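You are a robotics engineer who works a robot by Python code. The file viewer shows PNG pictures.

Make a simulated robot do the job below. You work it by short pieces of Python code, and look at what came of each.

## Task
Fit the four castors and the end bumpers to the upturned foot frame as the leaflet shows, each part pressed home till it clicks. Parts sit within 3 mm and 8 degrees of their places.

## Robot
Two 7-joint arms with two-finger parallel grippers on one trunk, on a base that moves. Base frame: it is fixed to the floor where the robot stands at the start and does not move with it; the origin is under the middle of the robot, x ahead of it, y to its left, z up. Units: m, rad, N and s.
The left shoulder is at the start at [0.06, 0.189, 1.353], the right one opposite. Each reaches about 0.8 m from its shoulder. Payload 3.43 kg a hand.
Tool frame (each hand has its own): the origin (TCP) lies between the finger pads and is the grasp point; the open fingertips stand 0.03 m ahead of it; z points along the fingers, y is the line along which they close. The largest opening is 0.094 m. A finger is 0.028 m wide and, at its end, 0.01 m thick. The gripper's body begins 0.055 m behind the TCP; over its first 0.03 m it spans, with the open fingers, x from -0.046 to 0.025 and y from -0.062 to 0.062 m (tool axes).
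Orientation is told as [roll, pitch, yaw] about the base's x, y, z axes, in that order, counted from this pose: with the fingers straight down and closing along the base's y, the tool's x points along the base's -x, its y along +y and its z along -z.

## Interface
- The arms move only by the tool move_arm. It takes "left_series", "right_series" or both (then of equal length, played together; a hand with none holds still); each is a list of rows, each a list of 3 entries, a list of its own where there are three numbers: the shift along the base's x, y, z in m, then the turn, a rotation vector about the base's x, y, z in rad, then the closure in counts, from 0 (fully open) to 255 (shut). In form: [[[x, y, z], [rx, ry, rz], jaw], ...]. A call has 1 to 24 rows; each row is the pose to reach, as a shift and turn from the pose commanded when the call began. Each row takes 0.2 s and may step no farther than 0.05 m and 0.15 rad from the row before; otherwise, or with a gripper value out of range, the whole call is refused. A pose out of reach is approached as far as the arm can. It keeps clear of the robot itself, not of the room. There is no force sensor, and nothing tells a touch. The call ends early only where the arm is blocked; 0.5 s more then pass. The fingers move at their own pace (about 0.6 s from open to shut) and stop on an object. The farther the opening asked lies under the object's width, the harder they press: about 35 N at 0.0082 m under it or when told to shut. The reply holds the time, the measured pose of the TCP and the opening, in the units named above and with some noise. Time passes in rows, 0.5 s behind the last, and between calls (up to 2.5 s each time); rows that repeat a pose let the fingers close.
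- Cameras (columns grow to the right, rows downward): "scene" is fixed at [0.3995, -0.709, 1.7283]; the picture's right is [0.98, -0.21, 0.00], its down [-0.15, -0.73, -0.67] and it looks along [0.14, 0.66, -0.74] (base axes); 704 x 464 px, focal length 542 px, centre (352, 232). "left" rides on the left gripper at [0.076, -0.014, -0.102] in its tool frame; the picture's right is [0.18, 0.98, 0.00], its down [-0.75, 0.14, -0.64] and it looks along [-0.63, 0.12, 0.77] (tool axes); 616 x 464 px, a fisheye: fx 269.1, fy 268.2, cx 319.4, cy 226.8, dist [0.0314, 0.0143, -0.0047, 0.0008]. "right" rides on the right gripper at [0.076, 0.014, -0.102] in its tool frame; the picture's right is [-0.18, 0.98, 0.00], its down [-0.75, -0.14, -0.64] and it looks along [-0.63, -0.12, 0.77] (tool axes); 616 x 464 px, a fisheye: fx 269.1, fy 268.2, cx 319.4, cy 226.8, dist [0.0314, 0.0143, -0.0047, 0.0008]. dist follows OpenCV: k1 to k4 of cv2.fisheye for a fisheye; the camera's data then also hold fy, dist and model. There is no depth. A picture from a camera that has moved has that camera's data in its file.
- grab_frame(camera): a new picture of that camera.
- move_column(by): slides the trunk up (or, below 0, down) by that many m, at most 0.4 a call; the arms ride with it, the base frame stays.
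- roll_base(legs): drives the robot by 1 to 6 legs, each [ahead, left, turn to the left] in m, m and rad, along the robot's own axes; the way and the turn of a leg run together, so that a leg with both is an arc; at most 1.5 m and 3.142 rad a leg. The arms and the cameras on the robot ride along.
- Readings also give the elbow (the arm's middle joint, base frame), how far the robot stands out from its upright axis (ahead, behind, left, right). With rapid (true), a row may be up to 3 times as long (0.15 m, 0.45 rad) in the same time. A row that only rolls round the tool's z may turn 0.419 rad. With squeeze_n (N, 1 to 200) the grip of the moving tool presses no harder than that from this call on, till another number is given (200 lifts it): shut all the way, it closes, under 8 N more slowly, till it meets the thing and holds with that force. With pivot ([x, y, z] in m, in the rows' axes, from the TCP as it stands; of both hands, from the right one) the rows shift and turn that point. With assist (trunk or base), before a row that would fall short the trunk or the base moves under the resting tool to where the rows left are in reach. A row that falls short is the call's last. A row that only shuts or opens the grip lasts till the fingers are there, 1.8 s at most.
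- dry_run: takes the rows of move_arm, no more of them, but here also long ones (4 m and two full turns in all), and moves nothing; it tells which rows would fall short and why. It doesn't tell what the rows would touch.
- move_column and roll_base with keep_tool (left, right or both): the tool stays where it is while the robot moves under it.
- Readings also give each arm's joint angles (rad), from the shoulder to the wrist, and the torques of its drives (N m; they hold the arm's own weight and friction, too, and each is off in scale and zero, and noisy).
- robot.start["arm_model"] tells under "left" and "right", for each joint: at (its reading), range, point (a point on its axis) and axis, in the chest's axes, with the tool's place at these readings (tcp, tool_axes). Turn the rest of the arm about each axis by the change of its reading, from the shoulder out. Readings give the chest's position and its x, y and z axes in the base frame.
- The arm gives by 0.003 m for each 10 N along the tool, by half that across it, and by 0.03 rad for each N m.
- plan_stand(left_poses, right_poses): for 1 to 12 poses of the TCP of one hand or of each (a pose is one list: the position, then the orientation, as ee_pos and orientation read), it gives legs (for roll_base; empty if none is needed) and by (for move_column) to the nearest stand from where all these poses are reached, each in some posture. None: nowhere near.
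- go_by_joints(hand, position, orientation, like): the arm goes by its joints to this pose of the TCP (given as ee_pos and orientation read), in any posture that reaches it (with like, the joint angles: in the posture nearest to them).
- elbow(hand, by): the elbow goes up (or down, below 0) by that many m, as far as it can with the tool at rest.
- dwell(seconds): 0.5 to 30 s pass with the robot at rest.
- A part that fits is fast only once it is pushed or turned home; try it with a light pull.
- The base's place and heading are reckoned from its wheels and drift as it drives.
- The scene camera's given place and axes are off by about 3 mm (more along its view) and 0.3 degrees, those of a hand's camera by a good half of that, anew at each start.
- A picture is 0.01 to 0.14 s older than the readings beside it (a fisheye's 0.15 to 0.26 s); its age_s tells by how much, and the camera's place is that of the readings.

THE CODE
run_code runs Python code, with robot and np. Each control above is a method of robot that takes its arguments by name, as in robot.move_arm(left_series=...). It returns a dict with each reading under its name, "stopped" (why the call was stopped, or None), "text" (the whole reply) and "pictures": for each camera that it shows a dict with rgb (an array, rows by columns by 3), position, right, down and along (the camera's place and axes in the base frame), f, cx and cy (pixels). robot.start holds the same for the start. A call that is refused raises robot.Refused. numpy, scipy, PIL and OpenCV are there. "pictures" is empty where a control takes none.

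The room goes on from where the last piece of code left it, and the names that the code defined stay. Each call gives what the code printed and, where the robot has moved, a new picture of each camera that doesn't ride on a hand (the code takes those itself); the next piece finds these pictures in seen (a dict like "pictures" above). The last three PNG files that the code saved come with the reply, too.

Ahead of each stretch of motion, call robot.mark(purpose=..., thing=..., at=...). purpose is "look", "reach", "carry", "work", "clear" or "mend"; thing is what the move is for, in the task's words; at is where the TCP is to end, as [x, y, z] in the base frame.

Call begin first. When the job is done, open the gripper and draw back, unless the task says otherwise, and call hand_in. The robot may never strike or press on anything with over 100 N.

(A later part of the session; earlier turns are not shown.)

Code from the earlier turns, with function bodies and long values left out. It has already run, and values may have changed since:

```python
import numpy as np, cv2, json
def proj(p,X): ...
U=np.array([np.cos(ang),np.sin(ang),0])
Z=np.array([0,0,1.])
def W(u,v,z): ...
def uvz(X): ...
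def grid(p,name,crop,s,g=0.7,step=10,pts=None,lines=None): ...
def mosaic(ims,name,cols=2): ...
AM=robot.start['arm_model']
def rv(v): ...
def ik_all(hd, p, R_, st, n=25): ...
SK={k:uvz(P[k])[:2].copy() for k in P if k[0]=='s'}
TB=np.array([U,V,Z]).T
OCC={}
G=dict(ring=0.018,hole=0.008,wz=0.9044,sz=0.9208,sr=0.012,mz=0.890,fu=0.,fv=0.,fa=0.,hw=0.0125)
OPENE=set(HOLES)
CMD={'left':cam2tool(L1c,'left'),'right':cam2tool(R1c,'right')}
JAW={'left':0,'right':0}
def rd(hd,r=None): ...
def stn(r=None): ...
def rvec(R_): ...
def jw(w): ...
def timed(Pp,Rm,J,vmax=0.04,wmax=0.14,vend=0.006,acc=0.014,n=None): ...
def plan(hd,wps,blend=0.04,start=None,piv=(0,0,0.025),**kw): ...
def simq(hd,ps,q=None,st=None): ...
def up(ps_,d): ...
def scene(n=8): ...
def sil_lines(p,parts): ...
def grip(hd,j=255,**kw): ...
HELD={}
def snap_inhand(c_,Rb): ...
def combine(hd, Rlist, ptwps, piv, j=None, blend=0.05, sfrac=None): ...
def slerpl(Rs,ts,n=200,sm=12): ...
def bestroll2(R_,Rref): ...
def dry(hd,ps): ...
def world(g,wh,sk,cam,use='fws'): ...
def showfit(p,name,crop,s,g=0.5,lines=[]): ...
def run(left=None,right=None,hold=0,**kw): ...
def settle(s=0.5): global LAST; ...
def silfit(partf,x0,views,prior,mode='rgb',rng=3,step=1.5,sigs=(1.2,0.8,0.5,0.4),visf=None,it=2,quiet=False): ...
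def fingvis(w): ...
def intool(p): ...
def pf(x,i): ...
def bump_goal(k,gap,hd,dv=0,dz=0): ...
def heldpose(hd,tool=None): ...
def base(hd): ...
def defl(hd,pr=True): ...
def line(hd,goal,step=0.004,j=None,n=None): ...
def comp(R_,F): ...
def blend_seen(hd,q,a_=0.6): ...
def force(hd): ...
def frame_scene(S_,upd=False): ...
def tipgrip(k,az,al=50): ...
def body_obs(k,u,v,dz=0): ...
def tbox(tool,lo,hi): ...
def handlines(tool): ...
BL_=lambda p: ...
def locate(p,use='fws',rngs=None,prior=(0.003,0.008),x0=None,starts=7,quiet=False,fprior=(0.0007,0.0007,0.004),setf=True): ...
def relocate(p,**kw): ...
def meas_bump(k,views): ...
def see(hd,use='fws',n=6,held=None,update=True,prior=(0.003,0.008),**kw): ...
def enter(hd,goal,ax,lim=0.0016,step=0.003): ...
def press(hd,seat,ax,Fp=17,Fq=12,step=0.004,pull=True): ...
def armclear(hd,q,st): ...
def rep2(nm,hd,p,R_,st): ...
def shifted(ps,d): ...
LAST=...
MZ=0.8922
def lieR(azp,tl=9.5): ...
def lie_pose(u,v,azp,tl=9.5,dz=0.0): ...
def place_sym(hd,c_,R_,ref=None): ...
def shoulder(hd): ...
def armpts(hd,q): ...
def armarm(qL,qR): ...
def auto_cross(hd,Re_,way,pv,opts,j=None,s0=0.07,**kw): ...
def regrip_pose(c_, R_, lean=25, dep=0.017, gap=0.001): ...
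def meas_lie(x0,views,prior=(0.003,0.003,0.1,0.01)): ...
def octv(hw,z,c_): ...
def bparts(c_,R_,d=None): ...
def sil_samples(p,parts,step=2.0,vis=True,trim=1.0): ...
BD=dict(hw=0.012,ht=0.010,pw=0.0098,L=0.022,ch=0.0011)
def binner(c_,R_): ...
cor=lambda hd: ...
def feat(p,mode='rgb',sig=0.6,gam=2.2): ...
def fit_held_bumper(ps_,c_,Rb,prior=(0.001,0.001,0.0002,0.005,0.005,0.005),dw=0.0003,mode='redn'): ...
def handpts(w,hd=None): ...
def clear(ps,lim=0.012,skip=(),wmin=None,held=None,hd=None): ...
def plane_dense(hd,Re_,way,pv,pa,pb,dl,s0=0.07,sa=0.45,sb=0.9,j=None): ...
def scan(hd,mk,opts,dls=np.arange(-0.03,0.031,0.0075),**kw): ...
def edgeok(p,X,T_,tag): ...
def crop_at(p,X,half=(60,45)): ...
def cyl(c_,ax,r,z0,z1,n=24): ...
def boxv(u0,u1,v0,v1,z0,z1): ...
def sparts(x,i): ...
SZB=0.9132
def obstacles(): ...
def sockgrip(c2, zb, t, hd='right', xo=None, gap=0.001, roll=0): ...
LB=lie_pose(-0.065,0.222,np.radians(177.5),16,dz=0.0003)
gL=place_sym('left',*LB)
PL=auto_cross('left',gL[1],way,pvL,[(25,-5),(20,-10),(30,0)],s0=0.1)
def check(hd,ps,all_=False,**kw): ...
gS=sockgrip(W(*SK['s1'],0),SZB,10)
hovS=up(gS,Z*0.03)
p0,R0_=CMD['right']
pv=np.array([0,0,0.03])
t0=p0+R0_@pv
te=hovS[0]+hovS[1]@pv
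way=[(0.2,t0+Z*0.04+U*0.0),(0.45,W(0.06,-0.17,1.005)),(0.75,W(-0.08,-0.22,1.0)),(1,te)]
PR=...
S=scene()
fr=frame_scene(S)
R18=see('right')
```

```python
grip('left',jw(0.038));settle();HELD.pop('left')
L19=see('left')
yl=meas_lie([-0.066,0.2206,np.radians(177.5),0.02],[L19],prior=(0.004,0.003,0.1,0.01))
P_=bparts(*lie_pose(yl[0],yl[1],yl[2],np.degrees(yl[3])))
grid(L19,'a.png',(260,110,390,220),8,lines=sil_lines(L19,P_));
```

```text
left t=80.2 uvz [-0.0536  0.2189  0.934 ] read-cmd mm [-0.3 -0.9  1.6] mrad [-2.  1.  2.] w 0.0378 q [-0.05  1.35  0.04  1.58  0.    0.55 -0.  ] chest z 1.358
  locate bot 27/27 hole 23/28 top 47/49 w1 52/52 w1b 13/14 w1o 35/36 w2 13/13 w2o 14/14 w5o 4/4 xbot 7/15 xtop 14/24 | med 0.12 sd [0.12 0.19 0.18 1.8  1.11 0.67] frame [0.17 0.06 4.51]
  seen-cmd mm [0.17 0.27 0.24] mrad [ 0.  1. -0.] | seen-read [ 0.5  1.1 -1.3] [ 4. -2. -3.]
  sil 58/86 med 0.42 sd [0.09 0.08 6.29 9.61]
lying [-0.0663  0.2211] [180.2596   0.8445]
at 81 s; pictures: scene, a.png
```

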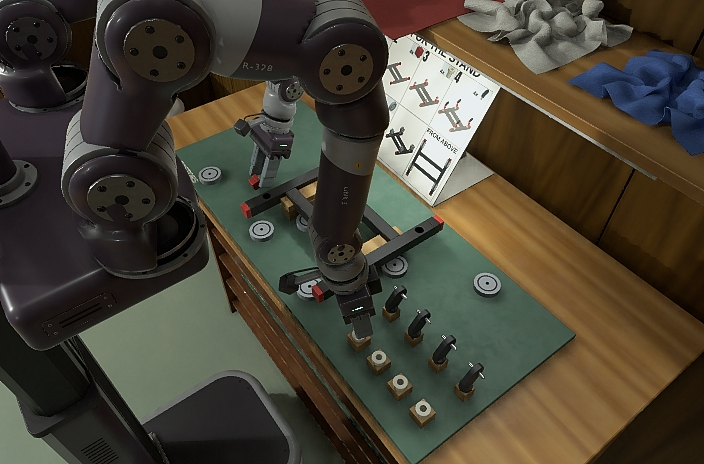

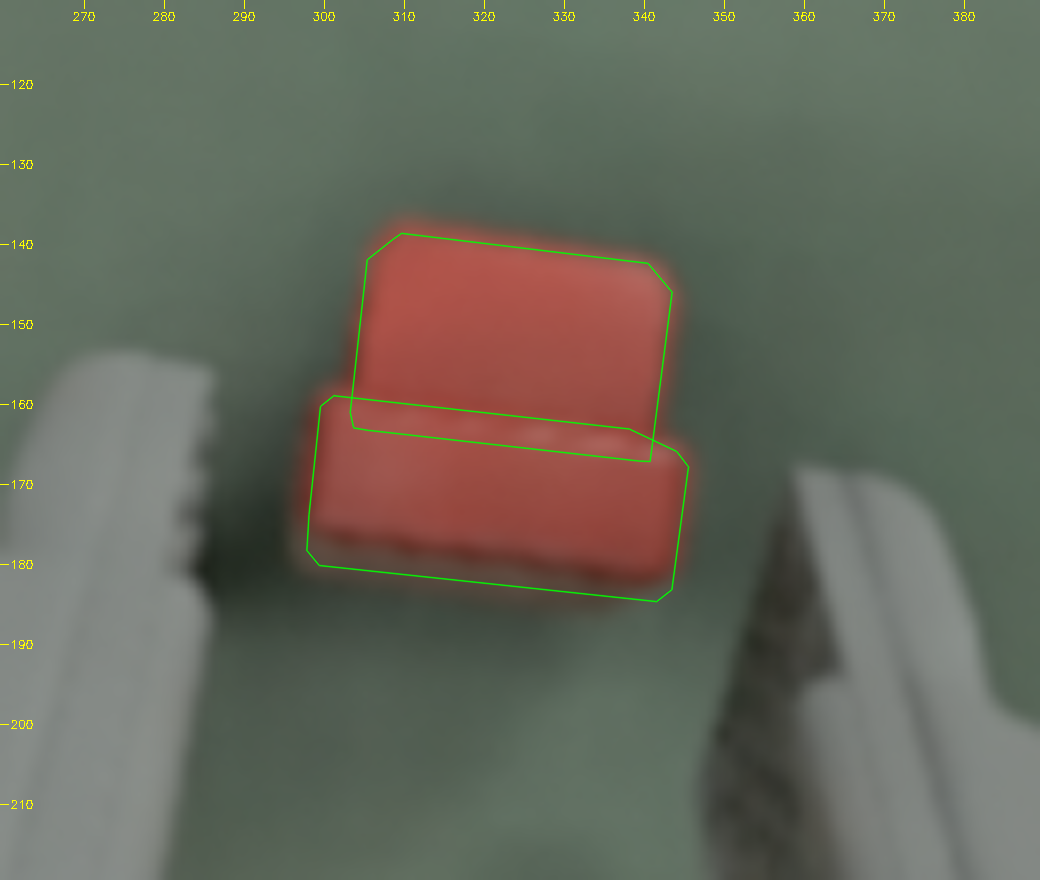

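```python
ims=[]
for mode in('rgb','redn'):
  for t0_ in (0.0,0.17):
    y=silfit(lambda x,i:bparts(*lie_pose(x[0],x[1],x[2],np.degrees(x[3])),dict(BD,hw=BD['hw']+x[4],pw=BD['pw']+x[4],L=BD['L']+2*x[4])),[-0.066,0.221,np.radians(178),t0_,0.0002],[L19],[0.003,0.003,0.1,0.1,0.0003],rng=4,mode=mode);print(mode,y[:2],np.degrees(y[2:4]),y[4])
    ims.append(grid(L19,None,(280,125,365,195),7,lines=sil_lines(L19,bparts(*lie_pose(y[0],y[1],y[2],np.degrees(y[3]))))))
mosaic(ims,'a.png')
S=scene();q=proj(S,W(-0.07,0.221,0.9));grid(S,'b.png',(int(q[0])-20,int(q[1])-20,int(q[0])+20,int(q[1])+15),16);
```

```text
sil 74/84 med 0.17 sd [0.07 0.08 5.91 8.   0.04]
rgb [-0.0668  0.2211] [179.8296  -5.217 ] -0.0003177822046496913
  sil 59/84 med 0.16 sd [ 0.24  0.08  7.22 39.53  0.04]
rgb [-0.0664  0.221 ] [178.8389   5.7667] -0.0002853632711596586
  sil 77/92 med 0.16 sd [0.09 0.08 5.23 8.   0.04]
redn [-0.0646  0.2204] [177.4725  12.9024] 0.0006437915614350523
  sil 74/93 med 0.26 sd [ 0.39  0.07  5.41 35.57  0.04]
redn [-0.0657  0.2206] [178.4407  -0.1063] 0.0007123710300384203
at 81 s; pictures: a.png, b.png
```

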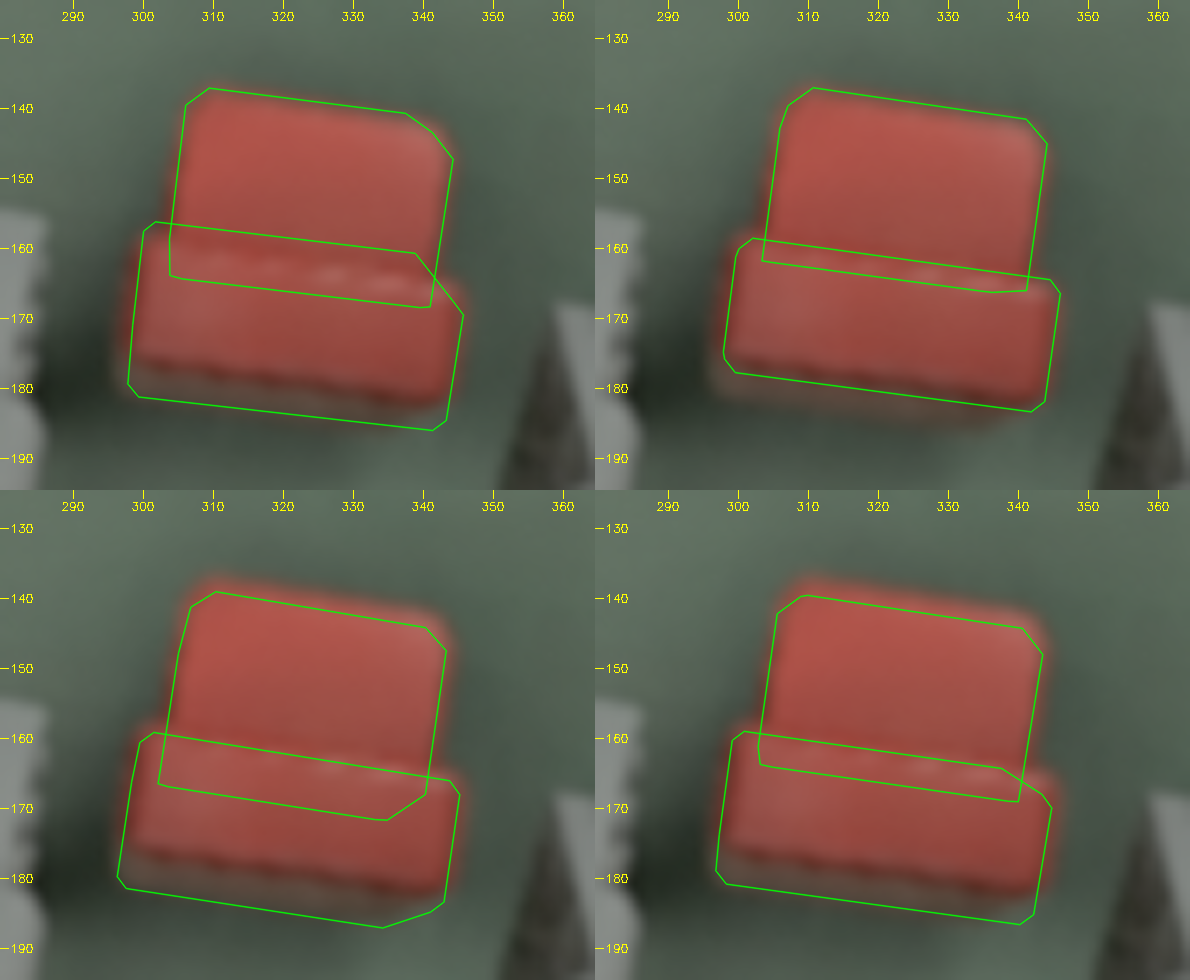

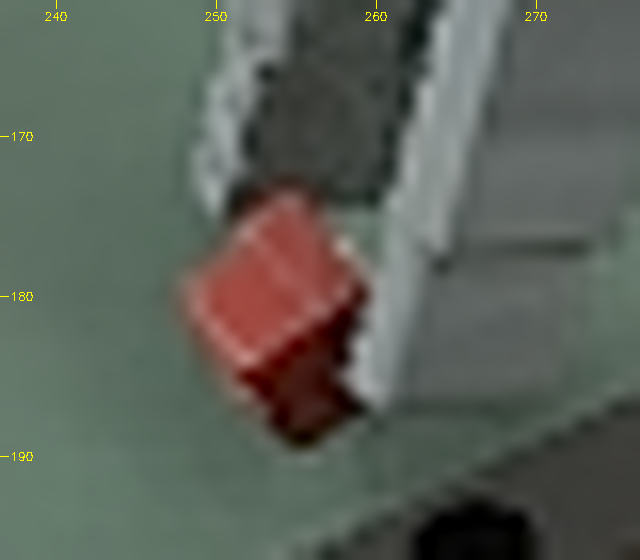

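```python
gR=regrip_pose(*lie_pose(-0.066,0.2208,np.radians(178.2),0),25,0.017,0.0012)
pv=np.array([0.0,0,0.03]);g4=up(gR,Z*0.005);t0=CMD['left'][0]+CMD['left'][1]@pv;te=g4[0]+g4[1]@pv
way=[(0.5,(t0+te)/2+Z*0.002),(1,te)]
PL=scan('left',lambda o,dl:plane_dense('left',g4[1],way,pv,o[0],o[1],dl,s0=0.02,sa=0.2,sb=0.8),[(-15,15)],vend=0.004)
if check('left',PL):
    robot.mark(purpose='reach',thing='end bumper',at=gR[0].tolist())
    run(left=PL);settle();L20=see('left')
    y=silfit(lambda x,i:bparts(*lie_pose(x[0],x[1],x[2],np.degrees(x[3])),dict(BD,hw=BD['hw']+x[4],pw=BD['pw']+x[4],L=BD['L']+2*x[4])),[-0.066,0.2208,np.radians(178.2),0.03,0.0002],[L19,L20],[0.003,0.003,0.1,0.1,0.0003],rng=5,mode='redn');print(y[:2],np.degrees(y[2:4]),y[4])
    P_=bparts(*lie_pose(y[0],y[1],y[2],np.degrees(y[3])))
    mosaic([grid(p,None,(270,110,380,200),6,lines=sil_lines(p,P_)) for p in(L19,L20)],'a.png')
```

```text
(-15, 15) 8 ..++++...
  use ((-15, 15), np.float64(-0.00375))
left rows 8 q_end [-0.06  0.97  0.77  1.77  0.01 -0.8   0.01] maxerr 0.0000 0.000 {'cloth': 0.037} {'fing-mat': (9.1, 0)} | every row is in reach
left t=82.7 uvz [-0.0663  0.2186  0.9389] read-cmd mm [ 0.6 -2.2  1.6] mrad [-5.  0. -1.] w 0.0378 q [-0.06  1.16  0.43  2.    0.   -0.88  0.02] chest z 1.358
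  locate bot 30/33 hole 27/28 top 54/63 w1 26/39 w1b 7/7 w1o 23/23 w5o 5/6 xbot 29/29 xtop 67/76 | med 0.18 sd [0.11 0.21 0.13 1.36 0.88 1.75] frame [ 0.45 -0.39  3.35]
  seen-cmd mm [1.12 0.36 0.56] mrad [-4.  2.  0.] | seen-read [ 0.5  2.7 -0.9] [1. 2. 2.]
  sil 152/201 med 0.28 sd [0.06 0.05 4.09 4.93 0.02]
[-0.0653  0.2203] [178.2044  16.4621] 0.00024605014624896703
at 83 s; pictures: scene, a.png
```

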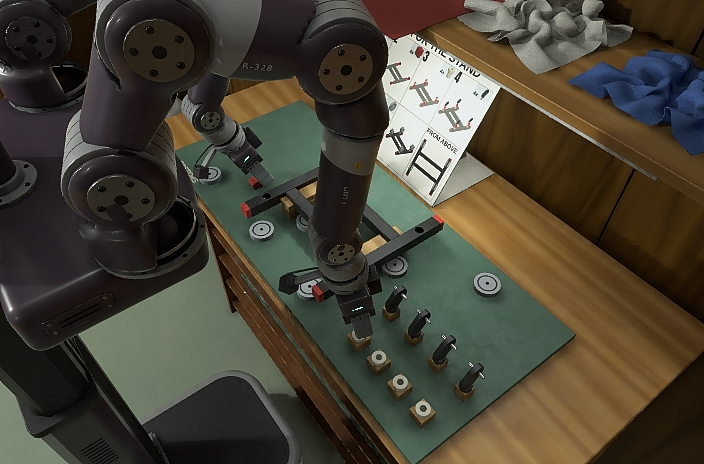

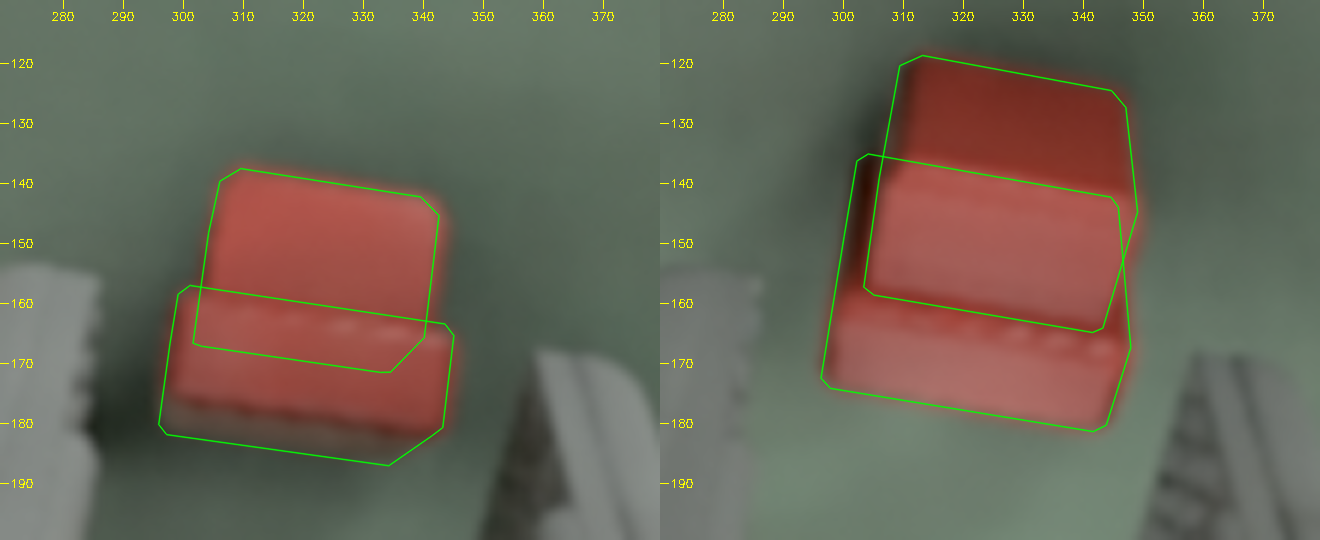

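```python
LBm=lie_pose(y[0],y[1],y[2],np.degrees(y[3]))
for lean in (25,22):
    gR=regrip_pose(*LBm,lean,0.017,0.0012);print(uvz(gR[0]),np.round(gR[1].T@TB,2).tolist(),clear([(*gR,jw(0.038)),(*gR,jw(0.024))],hd='left',lim=0.03));rep2('g','left',*gR,stn())
    HELD['left']=(gR[1].T@(LBm[0]-gR[0]),gR[1].T@LBm[1])
    for gap in (0.02,0):
        g=bump_goal('FL',gap,'left');rep2('FL',"left",*g,stn());print(clear([(*g,jw(0.024))],hd='left',lim=0.03))
HELD.pop('left')
```

```text
[-0.0741  0.2206  0.9341] [[-0.75, 0.02, -0.66], [0.03, 1.0, 0.0], [0.66, -0.02, -0.75]] {'fing-mat': (10.1, 0)}
  g l  | -1 ph 195..220 mg 0.71 w(0.0 -1.3 0.0)
  FL l  | +1 ph 132..155 mg 0.82 w(-0.8 0.1 1.0) cloth 10..61 | -1 ph 137..155 mg 0.75 w(2.1 -0.1 -1.9) cloth 10..50
{'fing-t1': (19.2, 0)}
  FL l  | +1 ph 135..157 mg 0.86 w(-1.5 0.1 1.7) cloth 23..70 | -1 ph 137..157 mg 0.94 w(1.7 -0.1 -1.4) cloth 23..66
{'fing-t1': (2.1, 0)}
[-0.0735  0.2206  0.9342] [[-0.78, 0.02, -0.62], [0.03, 1.0, -0.0], [0.62, -0.02, -0.78]] {'fing-mat': (9.8, 0)}
  g l  | -1 ph 192..220 mg 0.81 w(0.0 -1.2 0.0)
  FL l  | +1 ph 132..150 mg 0.75 w(-0.4 0.2 0.6) cloth 11..50 | -1 ph 142..150 mg 0.24 w(2.6 -0.2 -2.4) cloth 11..29
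{'fing-t1': (19.7, 0)}
  FL l  | +1 ph 135..155 mg 0.83 w(-0.7 0.1 0.9) cloth 18..60 | -1 ph 142..155 mg 0.69 w(2.2 -0.1 -2.0) cloth 18..44
{'fing-t1': (1.9, 0)}
at 83 s; pictures: none, as the robot has not moved
```

```python
def natq(hd,p,R_,st,br=None):
    # posture that the arm would settle in (joint-centring), by branch
    o=ik_all(hd,p,R_,st);rg=np.array(AM[hd]['range']);o=[t for t in o if br is None or t[1][5]*br>0]
    if not o: return None
    return min(o,key=lambda t:(1/(t[1]-rg[:,0]+0.05)+1/(rg[:,1]-t[1]+0.05))[[1,2,3,5]].sum()+1e-3*abs(t[1][4]))[1]
print(np.round(AM['left']['range'],2).tolist())
st=stn()
for hd in('left','right'): print(np.round(natq(hd,*CMD[hd],st),2),np.round(LAST[hd+'_joint angles'],2))
for dz in(0,-0.05,-0.1,-0.15):
    st2=(st[0]+Z*dz,st[1])
    for lean in(9,17,25,35):
        gR=regrip_pose(*LBm,lean,0.017,0.0012);HELD['left']=(gR[1].T@(LBm[0]-gR[0]),gR[1].T@LBm[1]);s=''
        for gap in(0.025,0):
            g=bump_goal('FL',gap,'left');q=natq('left',*g,st2);s+=' | '+str(np.round(q,2))+' '+str({k:int(v*1e3) for k,v in armclear('left',q,st2).items() if v<0.1})
        print(dz,lean,s)
HELD.pop('left')
```

```text
[[-2.25, 2.25], [-0.31, 2.71], [-0.45, 1.66], [0.03, 2.57], [-2.86, 2.86], [-2.01, 0.96], [-3.0, 3.0]]
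[-0.05  0.95  0.78  1.75  0.   -0.78  0.01] [-0.06  1.16  0.43  2.    0.   -0.88  0.02]
[ 0.35  0.75  0.76  1.93 -0.   -0.48  0.02] [ 0.36  0.47  1.16  1.66 -0.   -0.32  0.  ]
0 9  | [-0.2   1.45  0.21  0.7  -0.05  0.63  0.24] {'shelf': 31, 'cloth': -1, 'leaf': 73} | [-0.21  1.33  0.27  0.88 -0.07  0.5   0.27] {'shelf': 41, 'cloth': 0, 'leaf': 95}
0 17  | [-0.22  1.3   0.38  0.81 -0.17  0.37  0.36] {'shelf': 48, 'cloth': 6, 'leaf': 86} | [-0.23  1.25  0.32  1.05 -0.28  0.24  0.48] {'shelf': 60, 'cloth': 10}
0 25  | [-0.23  1.24  0.4   0.97  2.36 -0.13 -2.16] {'shelf': 68, 'cloth': 17, 'leaf': 97} | [-0.24  1.15  0.49  1.06  1.66 -0.1  -1.45] {'shelf': 84, 'cloth': 29}
0 35  | [-0.24  1.22  0.45  1.09  0.6  -0.25 -0.38] {'shelf': 94, 'cloth': 36} | [-0.26  1.15  0.5   1.19  0.47 -0.33 -0.24] {'cloth': 46}
-0.05 9  | [-0.2   1.28  0.23  0.84 -0.05  0.63  0.24] {'shelf': 31, 'cloth': -1, 'leaf': 73} | [-0.21  1.23  0.17  1.09 -0.07  0.5   0.27] {'shelf': 41, 'cloth': 0, 'leaf': 95}
-0.05 17  | [-0.22  1.17  0.32  1.   -0.17  0.37  0.36] {'shelf': 48, 'cloth': 6, 'leaf': 86} | [-0.23  1.06  0.41  1.1  -0.23  0.28  0.44] {'shelf': 63, 'cloth': 16}
-0.05 25  | [-0.23  1.05  0.51  1.02  2.54 -0.17 -2.34] {'shelf': 71, 'cloth': 24, 'leaf': 97} | [-0.24  0.97  0.55  1.14  2.06 -0.11 -1.84] {'shelf': 87, 'cloth': 34}
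-0.05 35  | [-0.24  1.01  0.55  1.14  0.71 -0.21 -0.5 ] {'shelf': 98, 'cloth': 42} | [-0.26  0.96  0.57  1.26  0.54 -0.29 -0.31] {'cloth': 53}
-0.1 9  | [-0.2   1.13  0.28  0.91 -0.05  0.67  0.24] {'shelf': 35, 'cloth': 4, 'leaf': 73} | [-0.21  1.    0.4   1.   -0.06  0.59  0.26] {'shelf': 47, 'cloth': 12, 'leaf': 95}
-0.1 17  | [-0.22  1.03  0.32  1.1  -0.16  0.41  0.35] {'shelf': 51, 'cloth': 12, 'leaf': 86} | [-0.23  0.95  0.37  1.22 -0.2   0.33  0.41] {'shelf': 66, 'cloth': 21}
-0.1 25  | [-0.23  0.91  0.49  1.13  2.66 -0.21 -2.46] {'shelf': 74, 'cloth': 30, 'leaf': 97} | [-0.24  0.85  0.51  1.26  2.34 -0.14 -2.13] {'shelf': 90, 'cloth': 39}
-0.1 35  | [-0.24  0.87  0.54  1.25  0.86 -0.18 -0.66] {'cloth': 48} | [-0.26  0.83  0.53  1.39  0.63 -0.25 -0.4 ] {'cloth': 59}
-0.15 9  | [-0.2   1.05  0.17  1.05 -0.05  0.72  0.23] {'shelf': 38, 'cloth': 11, 'leaf': 73} | [-0.21  0.94  0.26  1.16 -0.06  0.63  0.25] {'shelf': 50, 'cloth': 17, 'leaf': 95}
-0.15 17  | [-0.22  0.87  0.41  1.08 -0.13  0.5   0.32] {'shelf': 58, 'cloth': 24, 'leaf': 86} | [-0.23  0.79  0.43  1.22 -0.16  0.41  0.36] {'shelf': 71, 'cloth': 31}
-0.15 25  | [-0.23  0.75  0.56  1.13  2.8  -0.29 -2.61] {'shelf': 80, 'cloth': 40, 'leaf': 97} | [-0.24  0.7   0.55  1.29  2.64 -0.21 -2.43] {'shelf': 95, 'cloth': 50}
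-0.15 35  | [-0.24  0.7   0.6   1.27  1.35 -0.14 -1.15] {'cloth': 61} | [-0.26  0.67  0.57  1.42  0.9  -0.19 -0.68] {'cloth': 71}
at 83 s; pictures: none, as the robot has not moved
```

```python
gR=regrip_pose(*LBm,34,0.0165,0.001)
PL=plan('left',[(*gR,jw(0.036))],vend=0.003,piv=(0.005,0,0.025))
if check('left',PL,lim=0.02):
    print(clear(PL,hd='left',lim=0.02))
```

```text
left rows 6 q_end [-0.07  1.31  0.73  1.78  0.03 -1.55  0.02] maxerr 0.0000 0.000 {'cloth': 0.065, 'chest': 0.055} {'fing-mat': (11.4, 5), 'cam-mat': (17.6, 5)} | every row is in reach
{'fing-mat': (11.4, 5), 'cam-mat': (17.6, 5)}
at 83 s; pictures: scene
```

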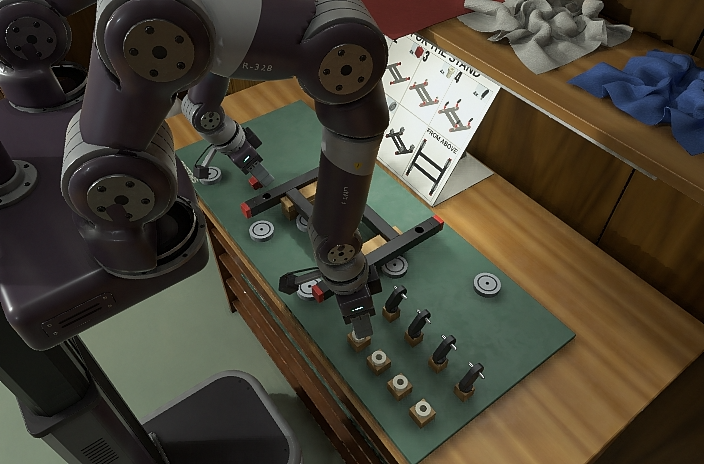

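```python
run(left=PL);settle();L21=see('left')
y2=silfit(lambda x,i:bparts(*lie_pose(x[0],x[1],x[2],np.degrees(x[3])),dict(BD,hw=BD['hw']+x[4],pw=BD['pw']+x[4],L=BD['L']+2*x[4])),y,[L19,L20,L21],[0.003,0.003,0.1,0.1,0.0003],rng=4,mode='redn');print(y2[:2],np.degrees(y2[2:4]),y2[4])
LBm=lie_pose(y2[0],y2[1],y2[2],np.degrees(y2[3]));P_=bparts(*LBm)
gR2=regrip_pose(*LBm,34,0.0165,0.001);print('to go in tool axes mm',np.round(CMD['left'][1].T@((gR2[0]+gR2[1]@[0.01,0,0.02])-(CMD['left'][0]+CMD['left'][1]@[0.01,0,0.02]))*1e3,2),np.round(rvec(gR2[1]@CMD['left'][1].T)@TB*1e3))
mosaic([grid(p,None,(270,110,380,200),6,lines=sil_lines(p,P_)) for p in(L20,L21)],'a.png')
```

```text
left t=84.8 uvz [-0.0767  0.2193  0.9343] read-cmd mm [-0.5 -1.4  0.8] mrad [ 3.  3. -4.] w 0.0359 q [-0.08  1.36  0.63  1.85  0.03 -1.58  0.02] chest z 1.3569
  locate bot 37/41 top 20/22 w1 24/26 w1b 6/6 w1o 22/22 w2 4/4 w2o 6/6 w4b 16/16 w4o 25/35 w5b 6/6 w6b 6/6 w6o 9/12 | med 0.19 sd [0.1  0.15 0.05 0.68 0.51 1.79] frame [0.45 0.19 4.25]
  seen-cmd mm [-0.38  0.62  1.02] mrad [ 4. -1. -3.] | seen-read [-0.1  1.8  0.2] [ 1. -2. -1.]
  sil 246/298 med 0.34 sd [0.05 0.05 3.7  3.55 0.01]
[-0.0656  0.2208] [178.1606  17.1486] 9.319403526812017e-05
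to go in tool axes mm [ 0.6  -0.2   0.57] [ -5. -11.   2.]
at 85 s; pictures: scene, a.png
```

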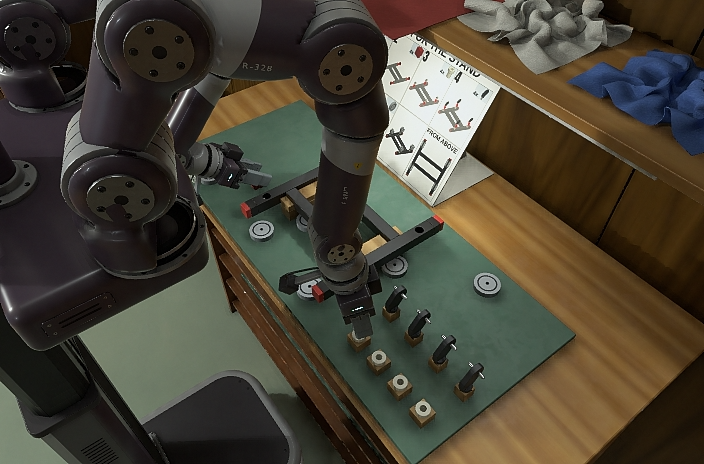

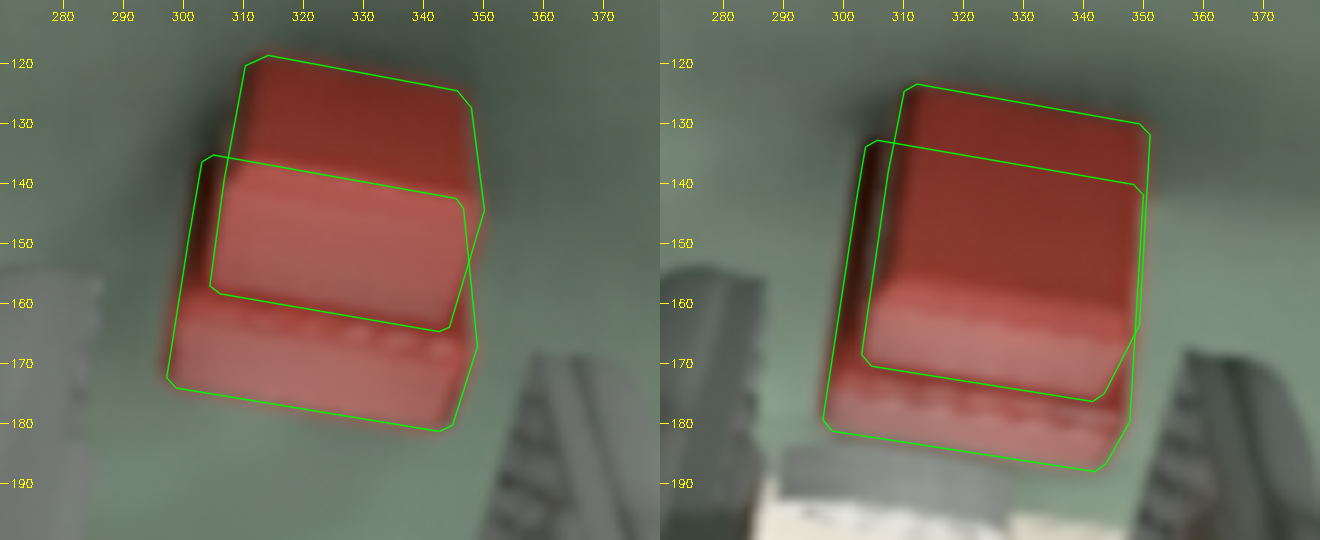

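```python
Rn=CMD['left'][1];pvv=np.array([0.01,0,0.02]);gg=(gR2[0]+gR2[1]@pvv-Rn@pvv,Rn)
run(left=[(*gg,jw(0.033))]);grip('left');settle()
c_,Rb=snap_inhand(gg[1].T@(LBm[0]-gg[0]),gg[1].T@LBm[1]);print(c_,np.round(Rb,3))
HELD['left']=(c_,Rb);hb_t=np.concatenate(bparts(*HELD['left']));HB=[(hb_t.min(0)-0.002,hb_t.max(0)+0.002)]
L22=see('left',held=HB)
c2,Rb2,qs=fit_held_bumper([L22],c_,Rb,prior=(0.001,0.0005,0.001,0.03,0.01,0.01))
print(c2,np.round(Rb2,3));print('by world',CMD['left'][1].T@(LBm[0]-CMD['left'][0]))
grid(qs[0],'a.png',(270,110,380,200),9,lines=sil_lines(qs[0],bparts(c2,Rb2)));
```

```text
left t=86.1 uvz [-0.0765  0.2182  0.9324] read-cmd mm [ 0.  -2.8 -1.3] mrad [-1.  5.  0.] w 0.0331 q [-0.08  1.36  0.63  1.84  0.04 -1.58  0.02] chest z 1.3569
left t=86.7 uvz [-0.0767  0.2186  0.9326] read-cmd mm [-0.1 -2.4 -1.1] mrad [-5. -2. -0.] w 0.0238 q [-0.08  1.36  0.63  1.84  0.03 -1.58  0.02] chest z 1.3569
[0.0132 0.     0.0251] [[-0.55   0.     0.835]
 [ 0.     1.     0.   ]
 [-0.835  0.    -0.55 ]]
  locate bot 47/53 top 36/40 w1 22/26 w1b 5/6 w1o 22/22 w2o 8/8 w5b 7/7 w6b 8/9 w6o 17/20 | med 0.18 sd [0.12 0.16 0.06 0.81 0.51 1.96] frame [0.44 0.55 6.31]
  seen-cmd mm [ 0.73 -0.31 -0.7 ] mrad [-4. -4. -0.] | seen-read [0.8 2.2 0.3] [ 1. -2.  0.]
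  sil 102/103 med 0.20 sd [0.47 0.12 0.8  7.1  9.48 5.64 0.09]
  inhand d [ 0.7   0.25  0.24 14.93 -0.02 -5.27 -0.01]
[0.013  0.0003 0.0244] [[-0.55   0.01   0.835]
 [-0.005  1.    -0.015]
 [-0.835 -0.013 -0.55 ]]
by world [0.0131 0.0003 0.024 ]
at 87 s; pictures: scene, a.png
```

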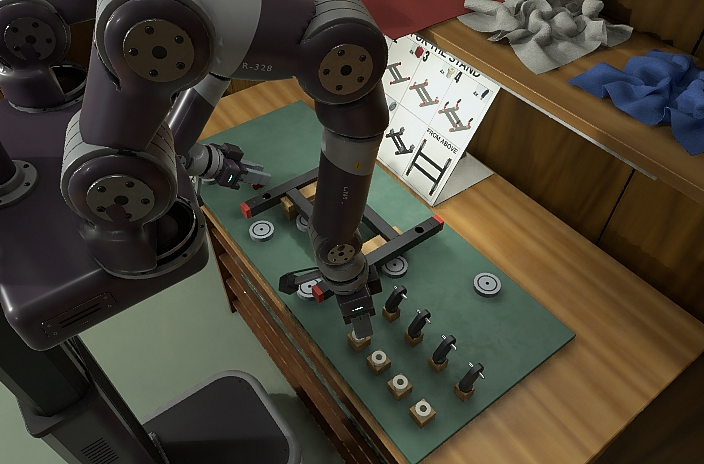

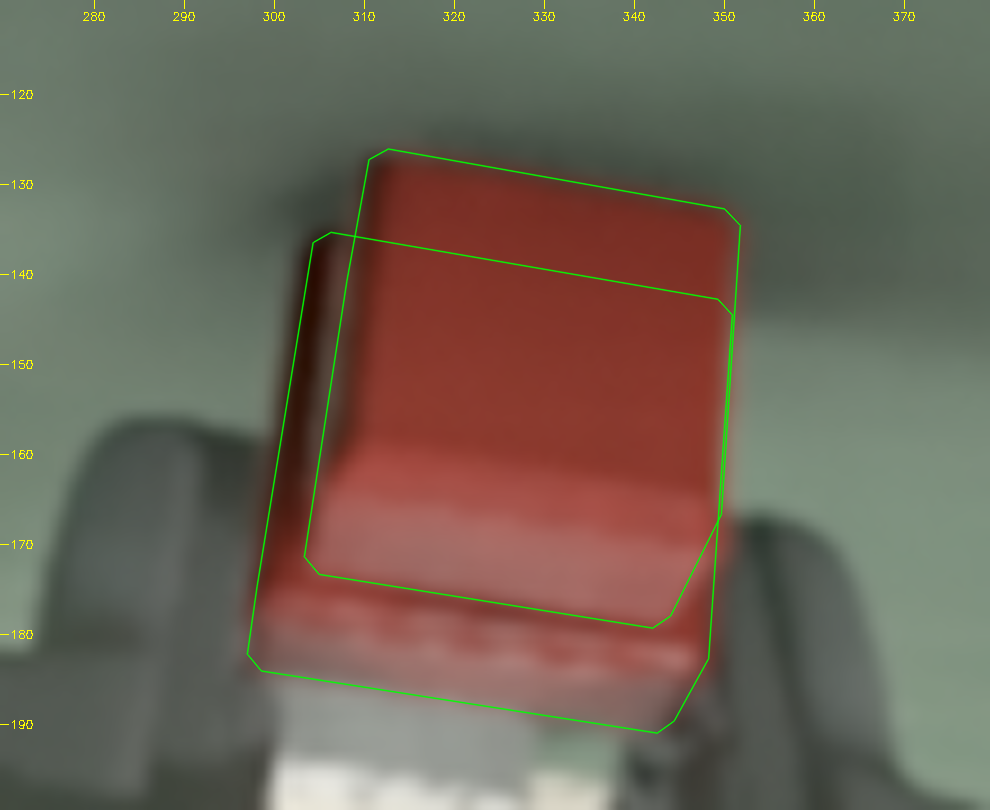

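```python
HELD['left']=(np.array([0.013,0.0003,0.0242]),rv(0.5*rvec(Rb2@Rb.T))@Rb);hb_t=np.concatenate(bparts(*HELD['left']))
fr=frame_scene(scene());G['fu'],G['fv'],G['fa']=0.0002,0.0002,0.0048
g=bump_goal('FL',0.0185,'left');pvL=HELD['left'][0];c0=heldpose('left')[0];ce=heldpose('left',g)[0];print(uvz(ce))
way=[(0.15,c0+Z*0.025+U*0.004),(0.5,W(0.07,0.205,0.945)),(0.76,W(0.166,0.172,0.94)),(1,ce)]
Rl=slerpl([CMD['left'][1],CMD['left'][1],g[1],g[1]],[0,0.08,0.7,1])
PL=timed(*combine('left',Rl,way,pvL),vend=0.003)
check('left',PL,all_=True,held=hb_t,wmin=0.024,lim=0.02)
```

```text
frame by scene (mm,mrad) [-0.04  0.23  5.14] 376 [0.11 0.07 0.72]
[0.1681 0.131  0.9329]
    [-0.07  1.3   0.66  1.87  0.02 -1.57  0.02] 0.0 0.0
    [-0.07  1.18  0.61  1.94  0.03 -1.39  0.02] 0.0 0.0
    [-0.07  1.12  0.54  1.9   0.03 -1.18  0.02] 0.0 0.0
    [-0.08  1.1   0.46  1.83  0.04 -0.98  0.02] 0.0 0.0
    [-0.1   1.11  0.39  1.74  0.07 -0.78  0.01] 0.0 0.0
    [-0.12  1.15  0.32  1.61  0.11 -0.58 -0.01] 0.0 0.0
    [-0.14  1.21  0.25  1.47  0.19 -0.39 -0.07] 0.0 0.0
    [-0.17  1.3   0.18  1.32  0.35 -0.25 -0.2 ] 0.0 0.0
    [-0.22  1.32  0.17  1.3   0.48 -0.25 -0.29] 0.0 0.0
    [-0.24  1.32  0.18  1.3   0.52 -0.26 -0.31] 0.0 0.0
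left rows 10 q_end [-0.24  1.32  0.18  1.3   0.52 -0.26 -0.31] maxerr 0.0000 0.000 {'cloth': 0.023, 'chest': 0.057} {'held-mat': (13.5, 0), 'fing-t1': (14.0, 6), 'held-t1': (6.0, 9)} | every row is in reach
at 87 s; pictures: scene
```

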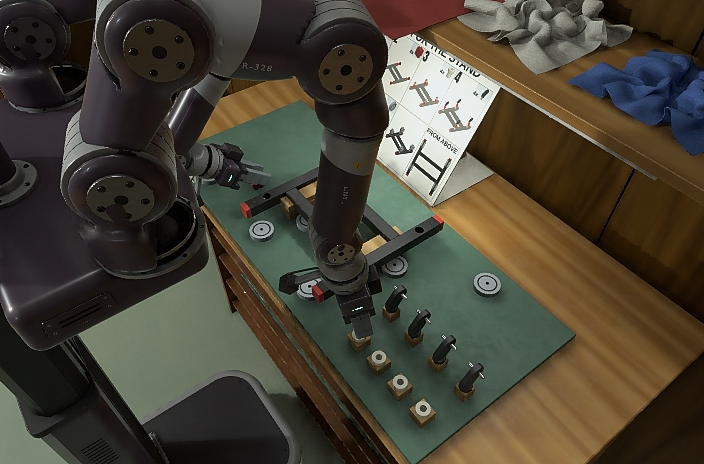

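```python
robot.mark(purpose='carry',thing='end bumper',at=bump_goal('FL',0,'left')[0].tolist())
run(left=PL[:6])
print(armclear('left',np.array(LAST['left_joint angles']),stn()))
check('left',PL[6:],all_=True,held=hb_t,wmin=0.024,lim=0.02)
```

```text
left t=89.0 uvz [0.1025 0.1929 0.9721] read-cmd mm [-0.1 -0.4  0.8] mrad [5. 6. 2.] w 0.0237 q [-0.12  1.18  0.26  1.67  0.12 -0.59 -0.01] chest z 1.3569
{'shelf': np.float64(0.12905873524234507), 'cloth': np.float64(0.05636152365720202), 'leaf': np.float64(0.17965370377755724), 'chest': np.float64(0.25767456605524963)}
    [-0.14  1.24  0.19  1.51  0.18 -0.4  -0.06] 0.0 0.0
    [-0.17  1.32  0.13  1.36  0.34 -0.26 -0.2 ] 0.0 0.0
    [-0.22  1.34  0.13  1.33  0.47 -0.26 -0.28] 0.0 0.0
    [-0.24  1.33  0.15  1.32  0.51 -0.26 -0.3 ] 0.0 0.0
left rows 4 q_end [-0.24  1.33  0.15  1.32  0.51 -0.26 -0.3 ] maxerr 0.0000 0.000 {'cloth': 0.022} {'fing-t1': (14.0, 0), 'held-t1': (6.0, 3)} | every row is in reach
at 89 s; pictures: scene
```

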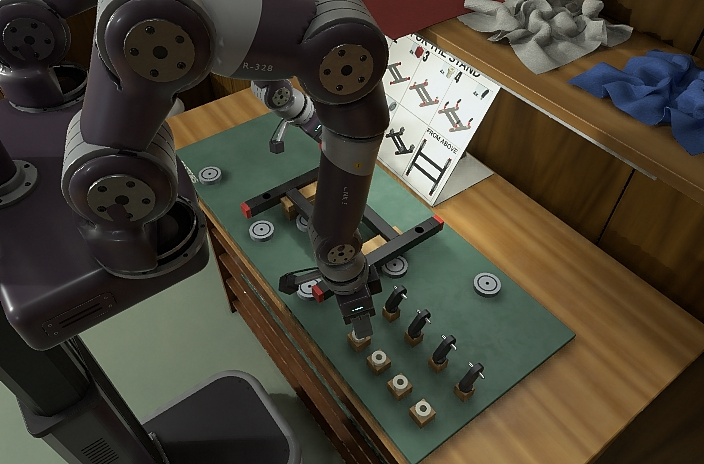

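```python
run(left=PL[6:]);settle()
print(armclear('left',np.array(LAST['left_joint angles']),stn()))
HB=[(hb_t.min(0)-0.002,hb_t.max(0)+0.002)]
L23=see('left',held=HB,update=False)
c_,Rb=heldpose('left',L23['tool']);print(uvz(c_),np.round(Rb.T@TB,3));print(uvz(heldpose('left',bump_goal('FL',0.0185,'left'))[0]))
c2,Rb2,qs=fit_held_bumper([L23],*HELD['left'],prior=(0.001,0.0005,0.001,0.01,0.01,0.01))
showfit(L23,'a.png',(100,0,540,260),3,lines=[(l,(255,255,0)) for l in sil_lines(L23,bparts(c_,Rb))]);
```

```text
left t=90.9 uvz [0.164  0.13   0.9604] read-cmd mm [-1.6 -0.8  0.2] mrad [-1. 10.  5.] w 0.0237 q [-0.25  1.35  0.09  1.38  0.5  -0.27 -0.28] chest z 1.3574
{'shelf': np.float64(0.08894355839331049), 'cloth': np.float64(0.027520931684902127), 'leaf': np.float64(0.11534186107737096), 'chest': np.float64(0.26815595872201653)}
  locate end 10/10 hole 15/27 top 18/18 w4 52/52 w4b 12/12 w4o 36/36 w6o 3/4 | med 0.09 sd [0.19 0.28 0.16 1.96 2.64 2.  ] frame [0.26 0.73 4.62]
  seen-cmd mm [-1.11  0.34 -0.82] mrad [1. 3. 4.] | seen-read [ 0.5  1.1 -1. ] [-0. -4.  2.]
[0.1669 0.1313 0.9321] [[ 0.003 -0.001  1.   ]
 [-0.009  1.     0.001]
 [-1.    -0.009  0.003]]
[0.1682 0.1315 0.9329]
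  sil 59/95 med 0.20 sd [0.49 0.12 0.82 9.39 9.97 6.83 0.11]
  inhand d [-0.83 -0.29  0.37  1.84  0.12 12.41  0.06]
at 91 s; pictures: scene, a.png
```

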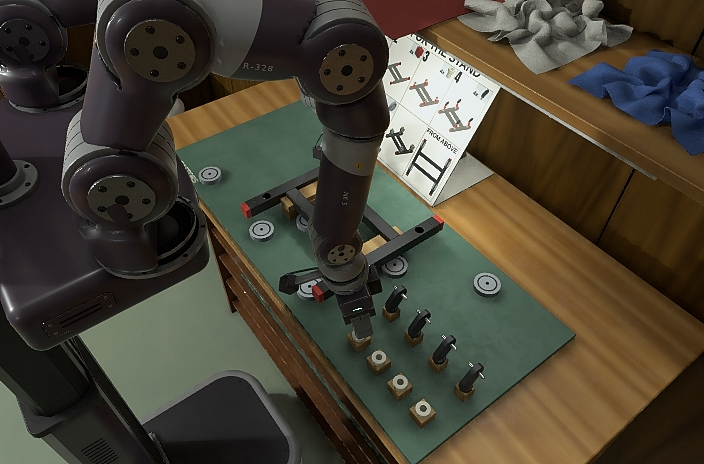

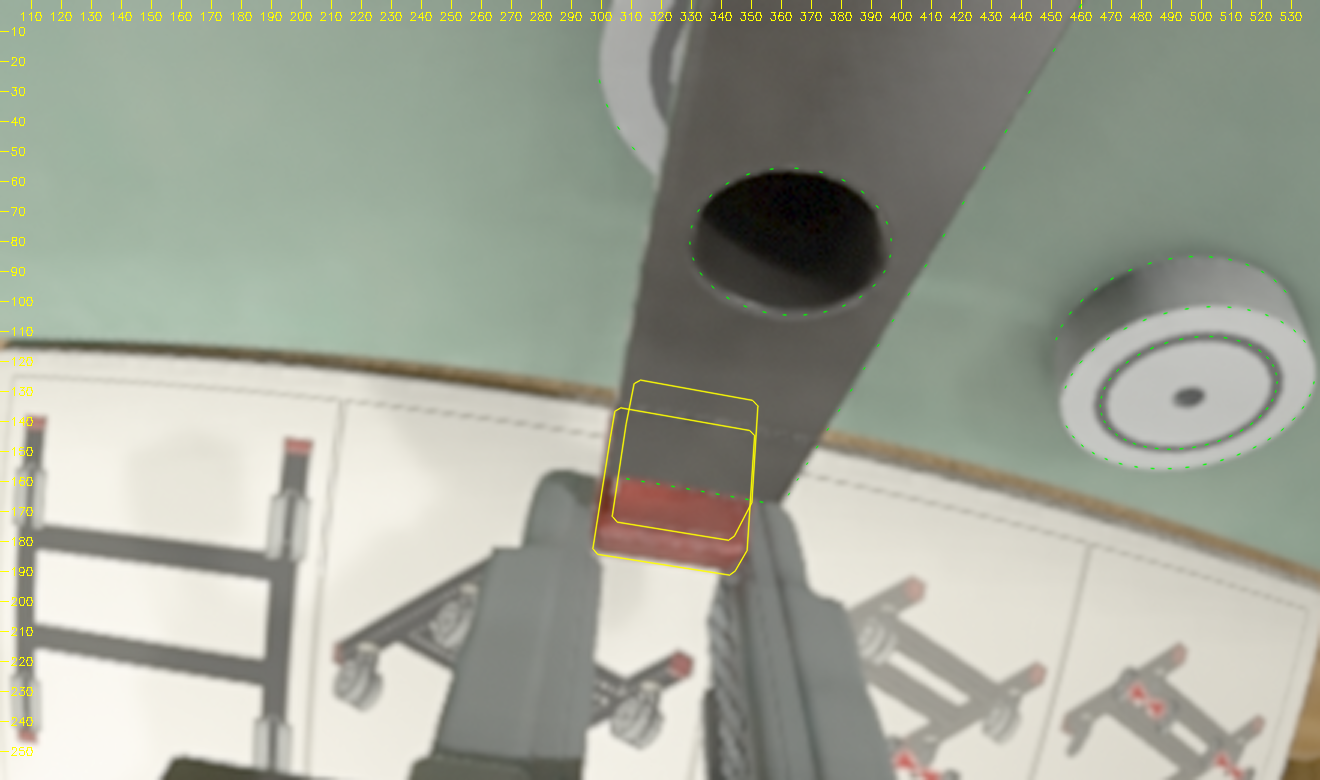

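```python
blend_seen('left',L23,0.9);hd='left'
run(left=line(hd,bump_goal('FL',0.0132,hd),0.003));settle()
L24=see('left',held=HB,update=False)
c_,Rb=heldpose('left',L24['tool']);print(uvz(c_),np.round(Rb.T@TB,3));print(uvz(heldpose('left',bump_goal('FL',0.0132,'left'))[0]))
```

```text
left t=92.3 uvz [0.1598 0.1299 0.9602] read-cmd mm [-0.6 -1.4 -0. ] mrad [-1.  6.  3.] w 0.0237 q [-0.25  1.34  0.1   1.39  0.48 -0.28 -0.26] chest z 1.3574
  locate end 10/10 hole 17/28 top 19/19 w4 40/40 w4b 13/13 w4o 36/36 w6o 3/4 | med 0.08 sd [0.2  0.31 0.16 1.99 2.63 2.01] frame [0.3  0.81 3.78]
  seen-cmd mm [ 0.33 -0.51 -0.46] mrad [1. 3. 4.] | seen-read [ 1.3  0.8 -0.3] [ 2. -8.  1.]
[0.1632 0.1309 0.9325] [[ 0.003 -0.001  1.   ]
 [-0.009  1.     0.001]
 [-1.    -0.009  0.003]]
[0.163  0.1314 0.9329]
at 93 s; pictures: scene
```

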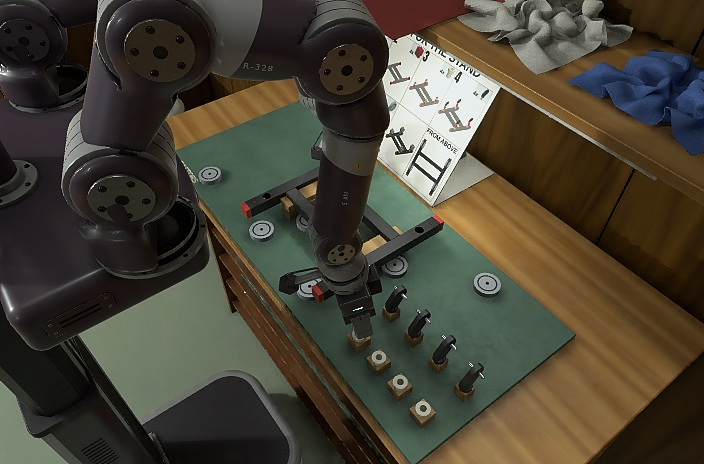

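```python
blend_seen('left',L24,0.8)
robot.mark(purpose='work',thing='end bumper',at=bump_goal('FL',0,hd)[0].tolist())
ok=enter(hd,bump_goal('FL',0.007,hd),-U,lim=0.002);F=force(hd)
if ok and abs(F[0])<5:
    press(hd,bump_goal('FL',0,hd),-U,Fp=24,pull=False)
settle();L25=see('left',held=HB,update=False,fprior=(0.001,0.001,0.005))
c_,Rb=heldpose('left',L25['tool']);print(uvz(c_),uvz(heldpose('left')[0]));print(frame_scene(scene()));print(force(hd))
grid(L25,'a.png',(270,120,390,210),9,lines=[(l,(255,255,0)) for l in sil_lines(L25,bparts(c_,Rb))]);
```

```text
left t=93.6 uvz [0.1533 0.1304 0.9599] read-cmd mm [-1.1 -0.8 -0.3] mrad [-4. -0. -4.] w 0.0237 q [-0.25  1.31  0.13  1.42  0.4  -0.32 -0.18] chest z 1.3573
   defl uvz mm [ 0.1  0.1 -0.5] mrad [-2. -9. -4.] w 0.0237 dtau [ 0.1 -0.4 -0.7 -0.2  0.1 -0.1 -0.1]
   force [0.3 0.2 0.8]
left t=94.6 uvz [0.1447 0.1298 0.9616] read-cmd mm [ 2.1 -1.3 -0.3] mrad [ -7. -14.  -0.] w 0.0237 q [-0.26  1.29  0.16  1.45  0.38 -0.37 -0.14] chest z 1.3565
   defl uvz mm [ 3.2 -0.5 -0.5] mrad [ -5. -23.   0.] w 0.0237 dtau [-2.2  1.2  2.8  3.4 -0.3  1.4 -0.1]
   pressed: force [-11.8  -1.9   6.1] short of seat mm -1.4
  locate hole 18/28 top 33/36 w4 40/40 w4b 14/14 w4o 36/36 w6o 2/5 | med 0.16 sd [0.33 0.27 0.26 1.77 3.81 2.33] frame [ 1.07 -0.02  5.39]
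  seen-cmd mm [ 5.51  0.17 -1.38] mrad [  7. -19.   7.] | seen-read [ 3.1  1.2 -1.3] [13. -4.  6.]
[0.1508 0.1315 0.933 ] [0.1451 0.1314 0.9346]
  frame by scene (mm,mrad) [0.19 0.41 8.5 ] 376 [0.11 0.07 0.72]
[0.0002 0.0004 0.0085]
[-11.9499  -1.9602   5.8216]
at 95 s; pictures: scene, a.png
```

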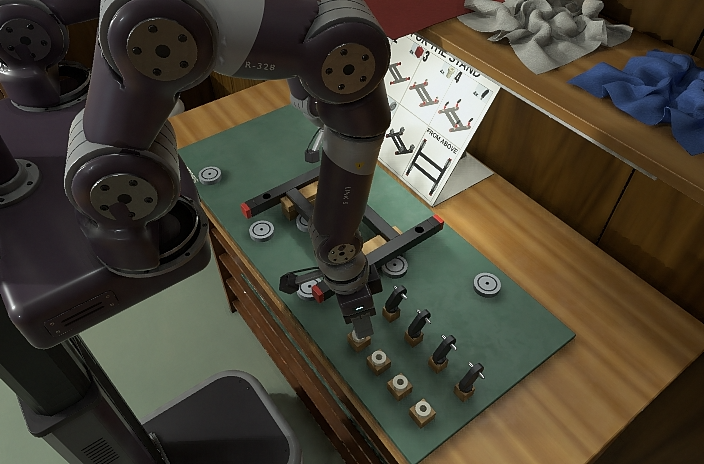

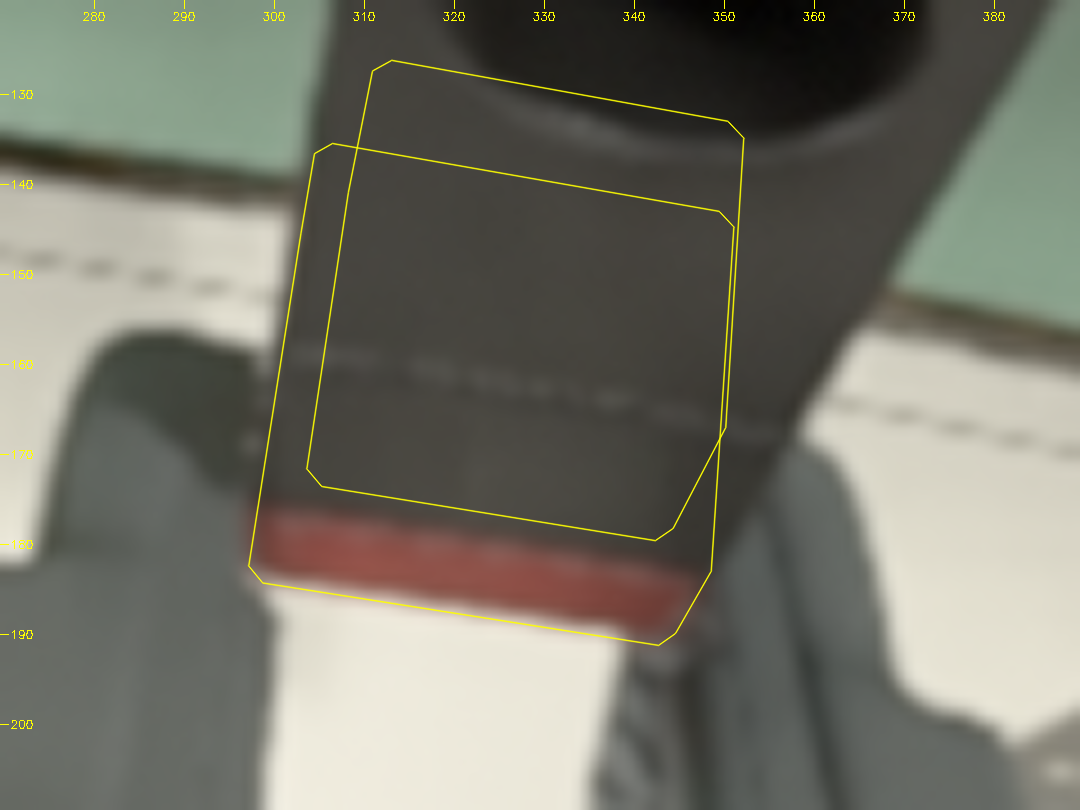

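```python
ta=rd(hd)[0]
run(left=line(hd,up(CMD[hd],U*0.0098-Z*0.0012),0.005));settle();print(force(hd))
L26=see('left',held=HB,update=False,fprior=(0.001,0.001,0.005))
c_,Rb=heldpose('left',L26['tool']);print(uvz(c_),uvz(heldpose('left')[0]),(rd(hd)[0]-ta)@TB);print(frame_scene(scene()))
mosaic([grid(p,None,(280,130,380,205),7) for p in(L25,L26)],'a.png')
```

```text
left t=95.7 uvz [0.1479 0.1288 0.9591] read-cmd mm [-4.6 -2.4 -1.6] mrad [-5. -0. -2.] w 0.0237 q [-0.25  1.31  0.14  1.43  0.39 -0.32 -0.17] chest z 1.3564
[-0.6385  1.7553  7.0821]
  locate hole 13/28 top 38/39 w4 40/40 w4b 13/13 w4o 36/36 w6o 0/4 | med 0.12 sd [0.33 0.33 0.27 1.98 3.84 3.02] frame [1.51 0.1  3.73]
  seen-cmd mm [ 0.    0.13 -0.5 ] mrad [ 7. -7. -1.] | seen-read [-0.1  2.8  0.1] [ 12. -10.   8.]
[0.155  0.1316 0.9328] [0.1549 0.1314 0.9334] [ 0.0078 -0.0015 -0.0016]
  frame by scene (mm,mrad) [0.66 0.14 1.27] 364 [0.12 0.07 0.72]
[0.0007 0.0001 0.0013]
at 96 s; pictures: scene, a.png
```

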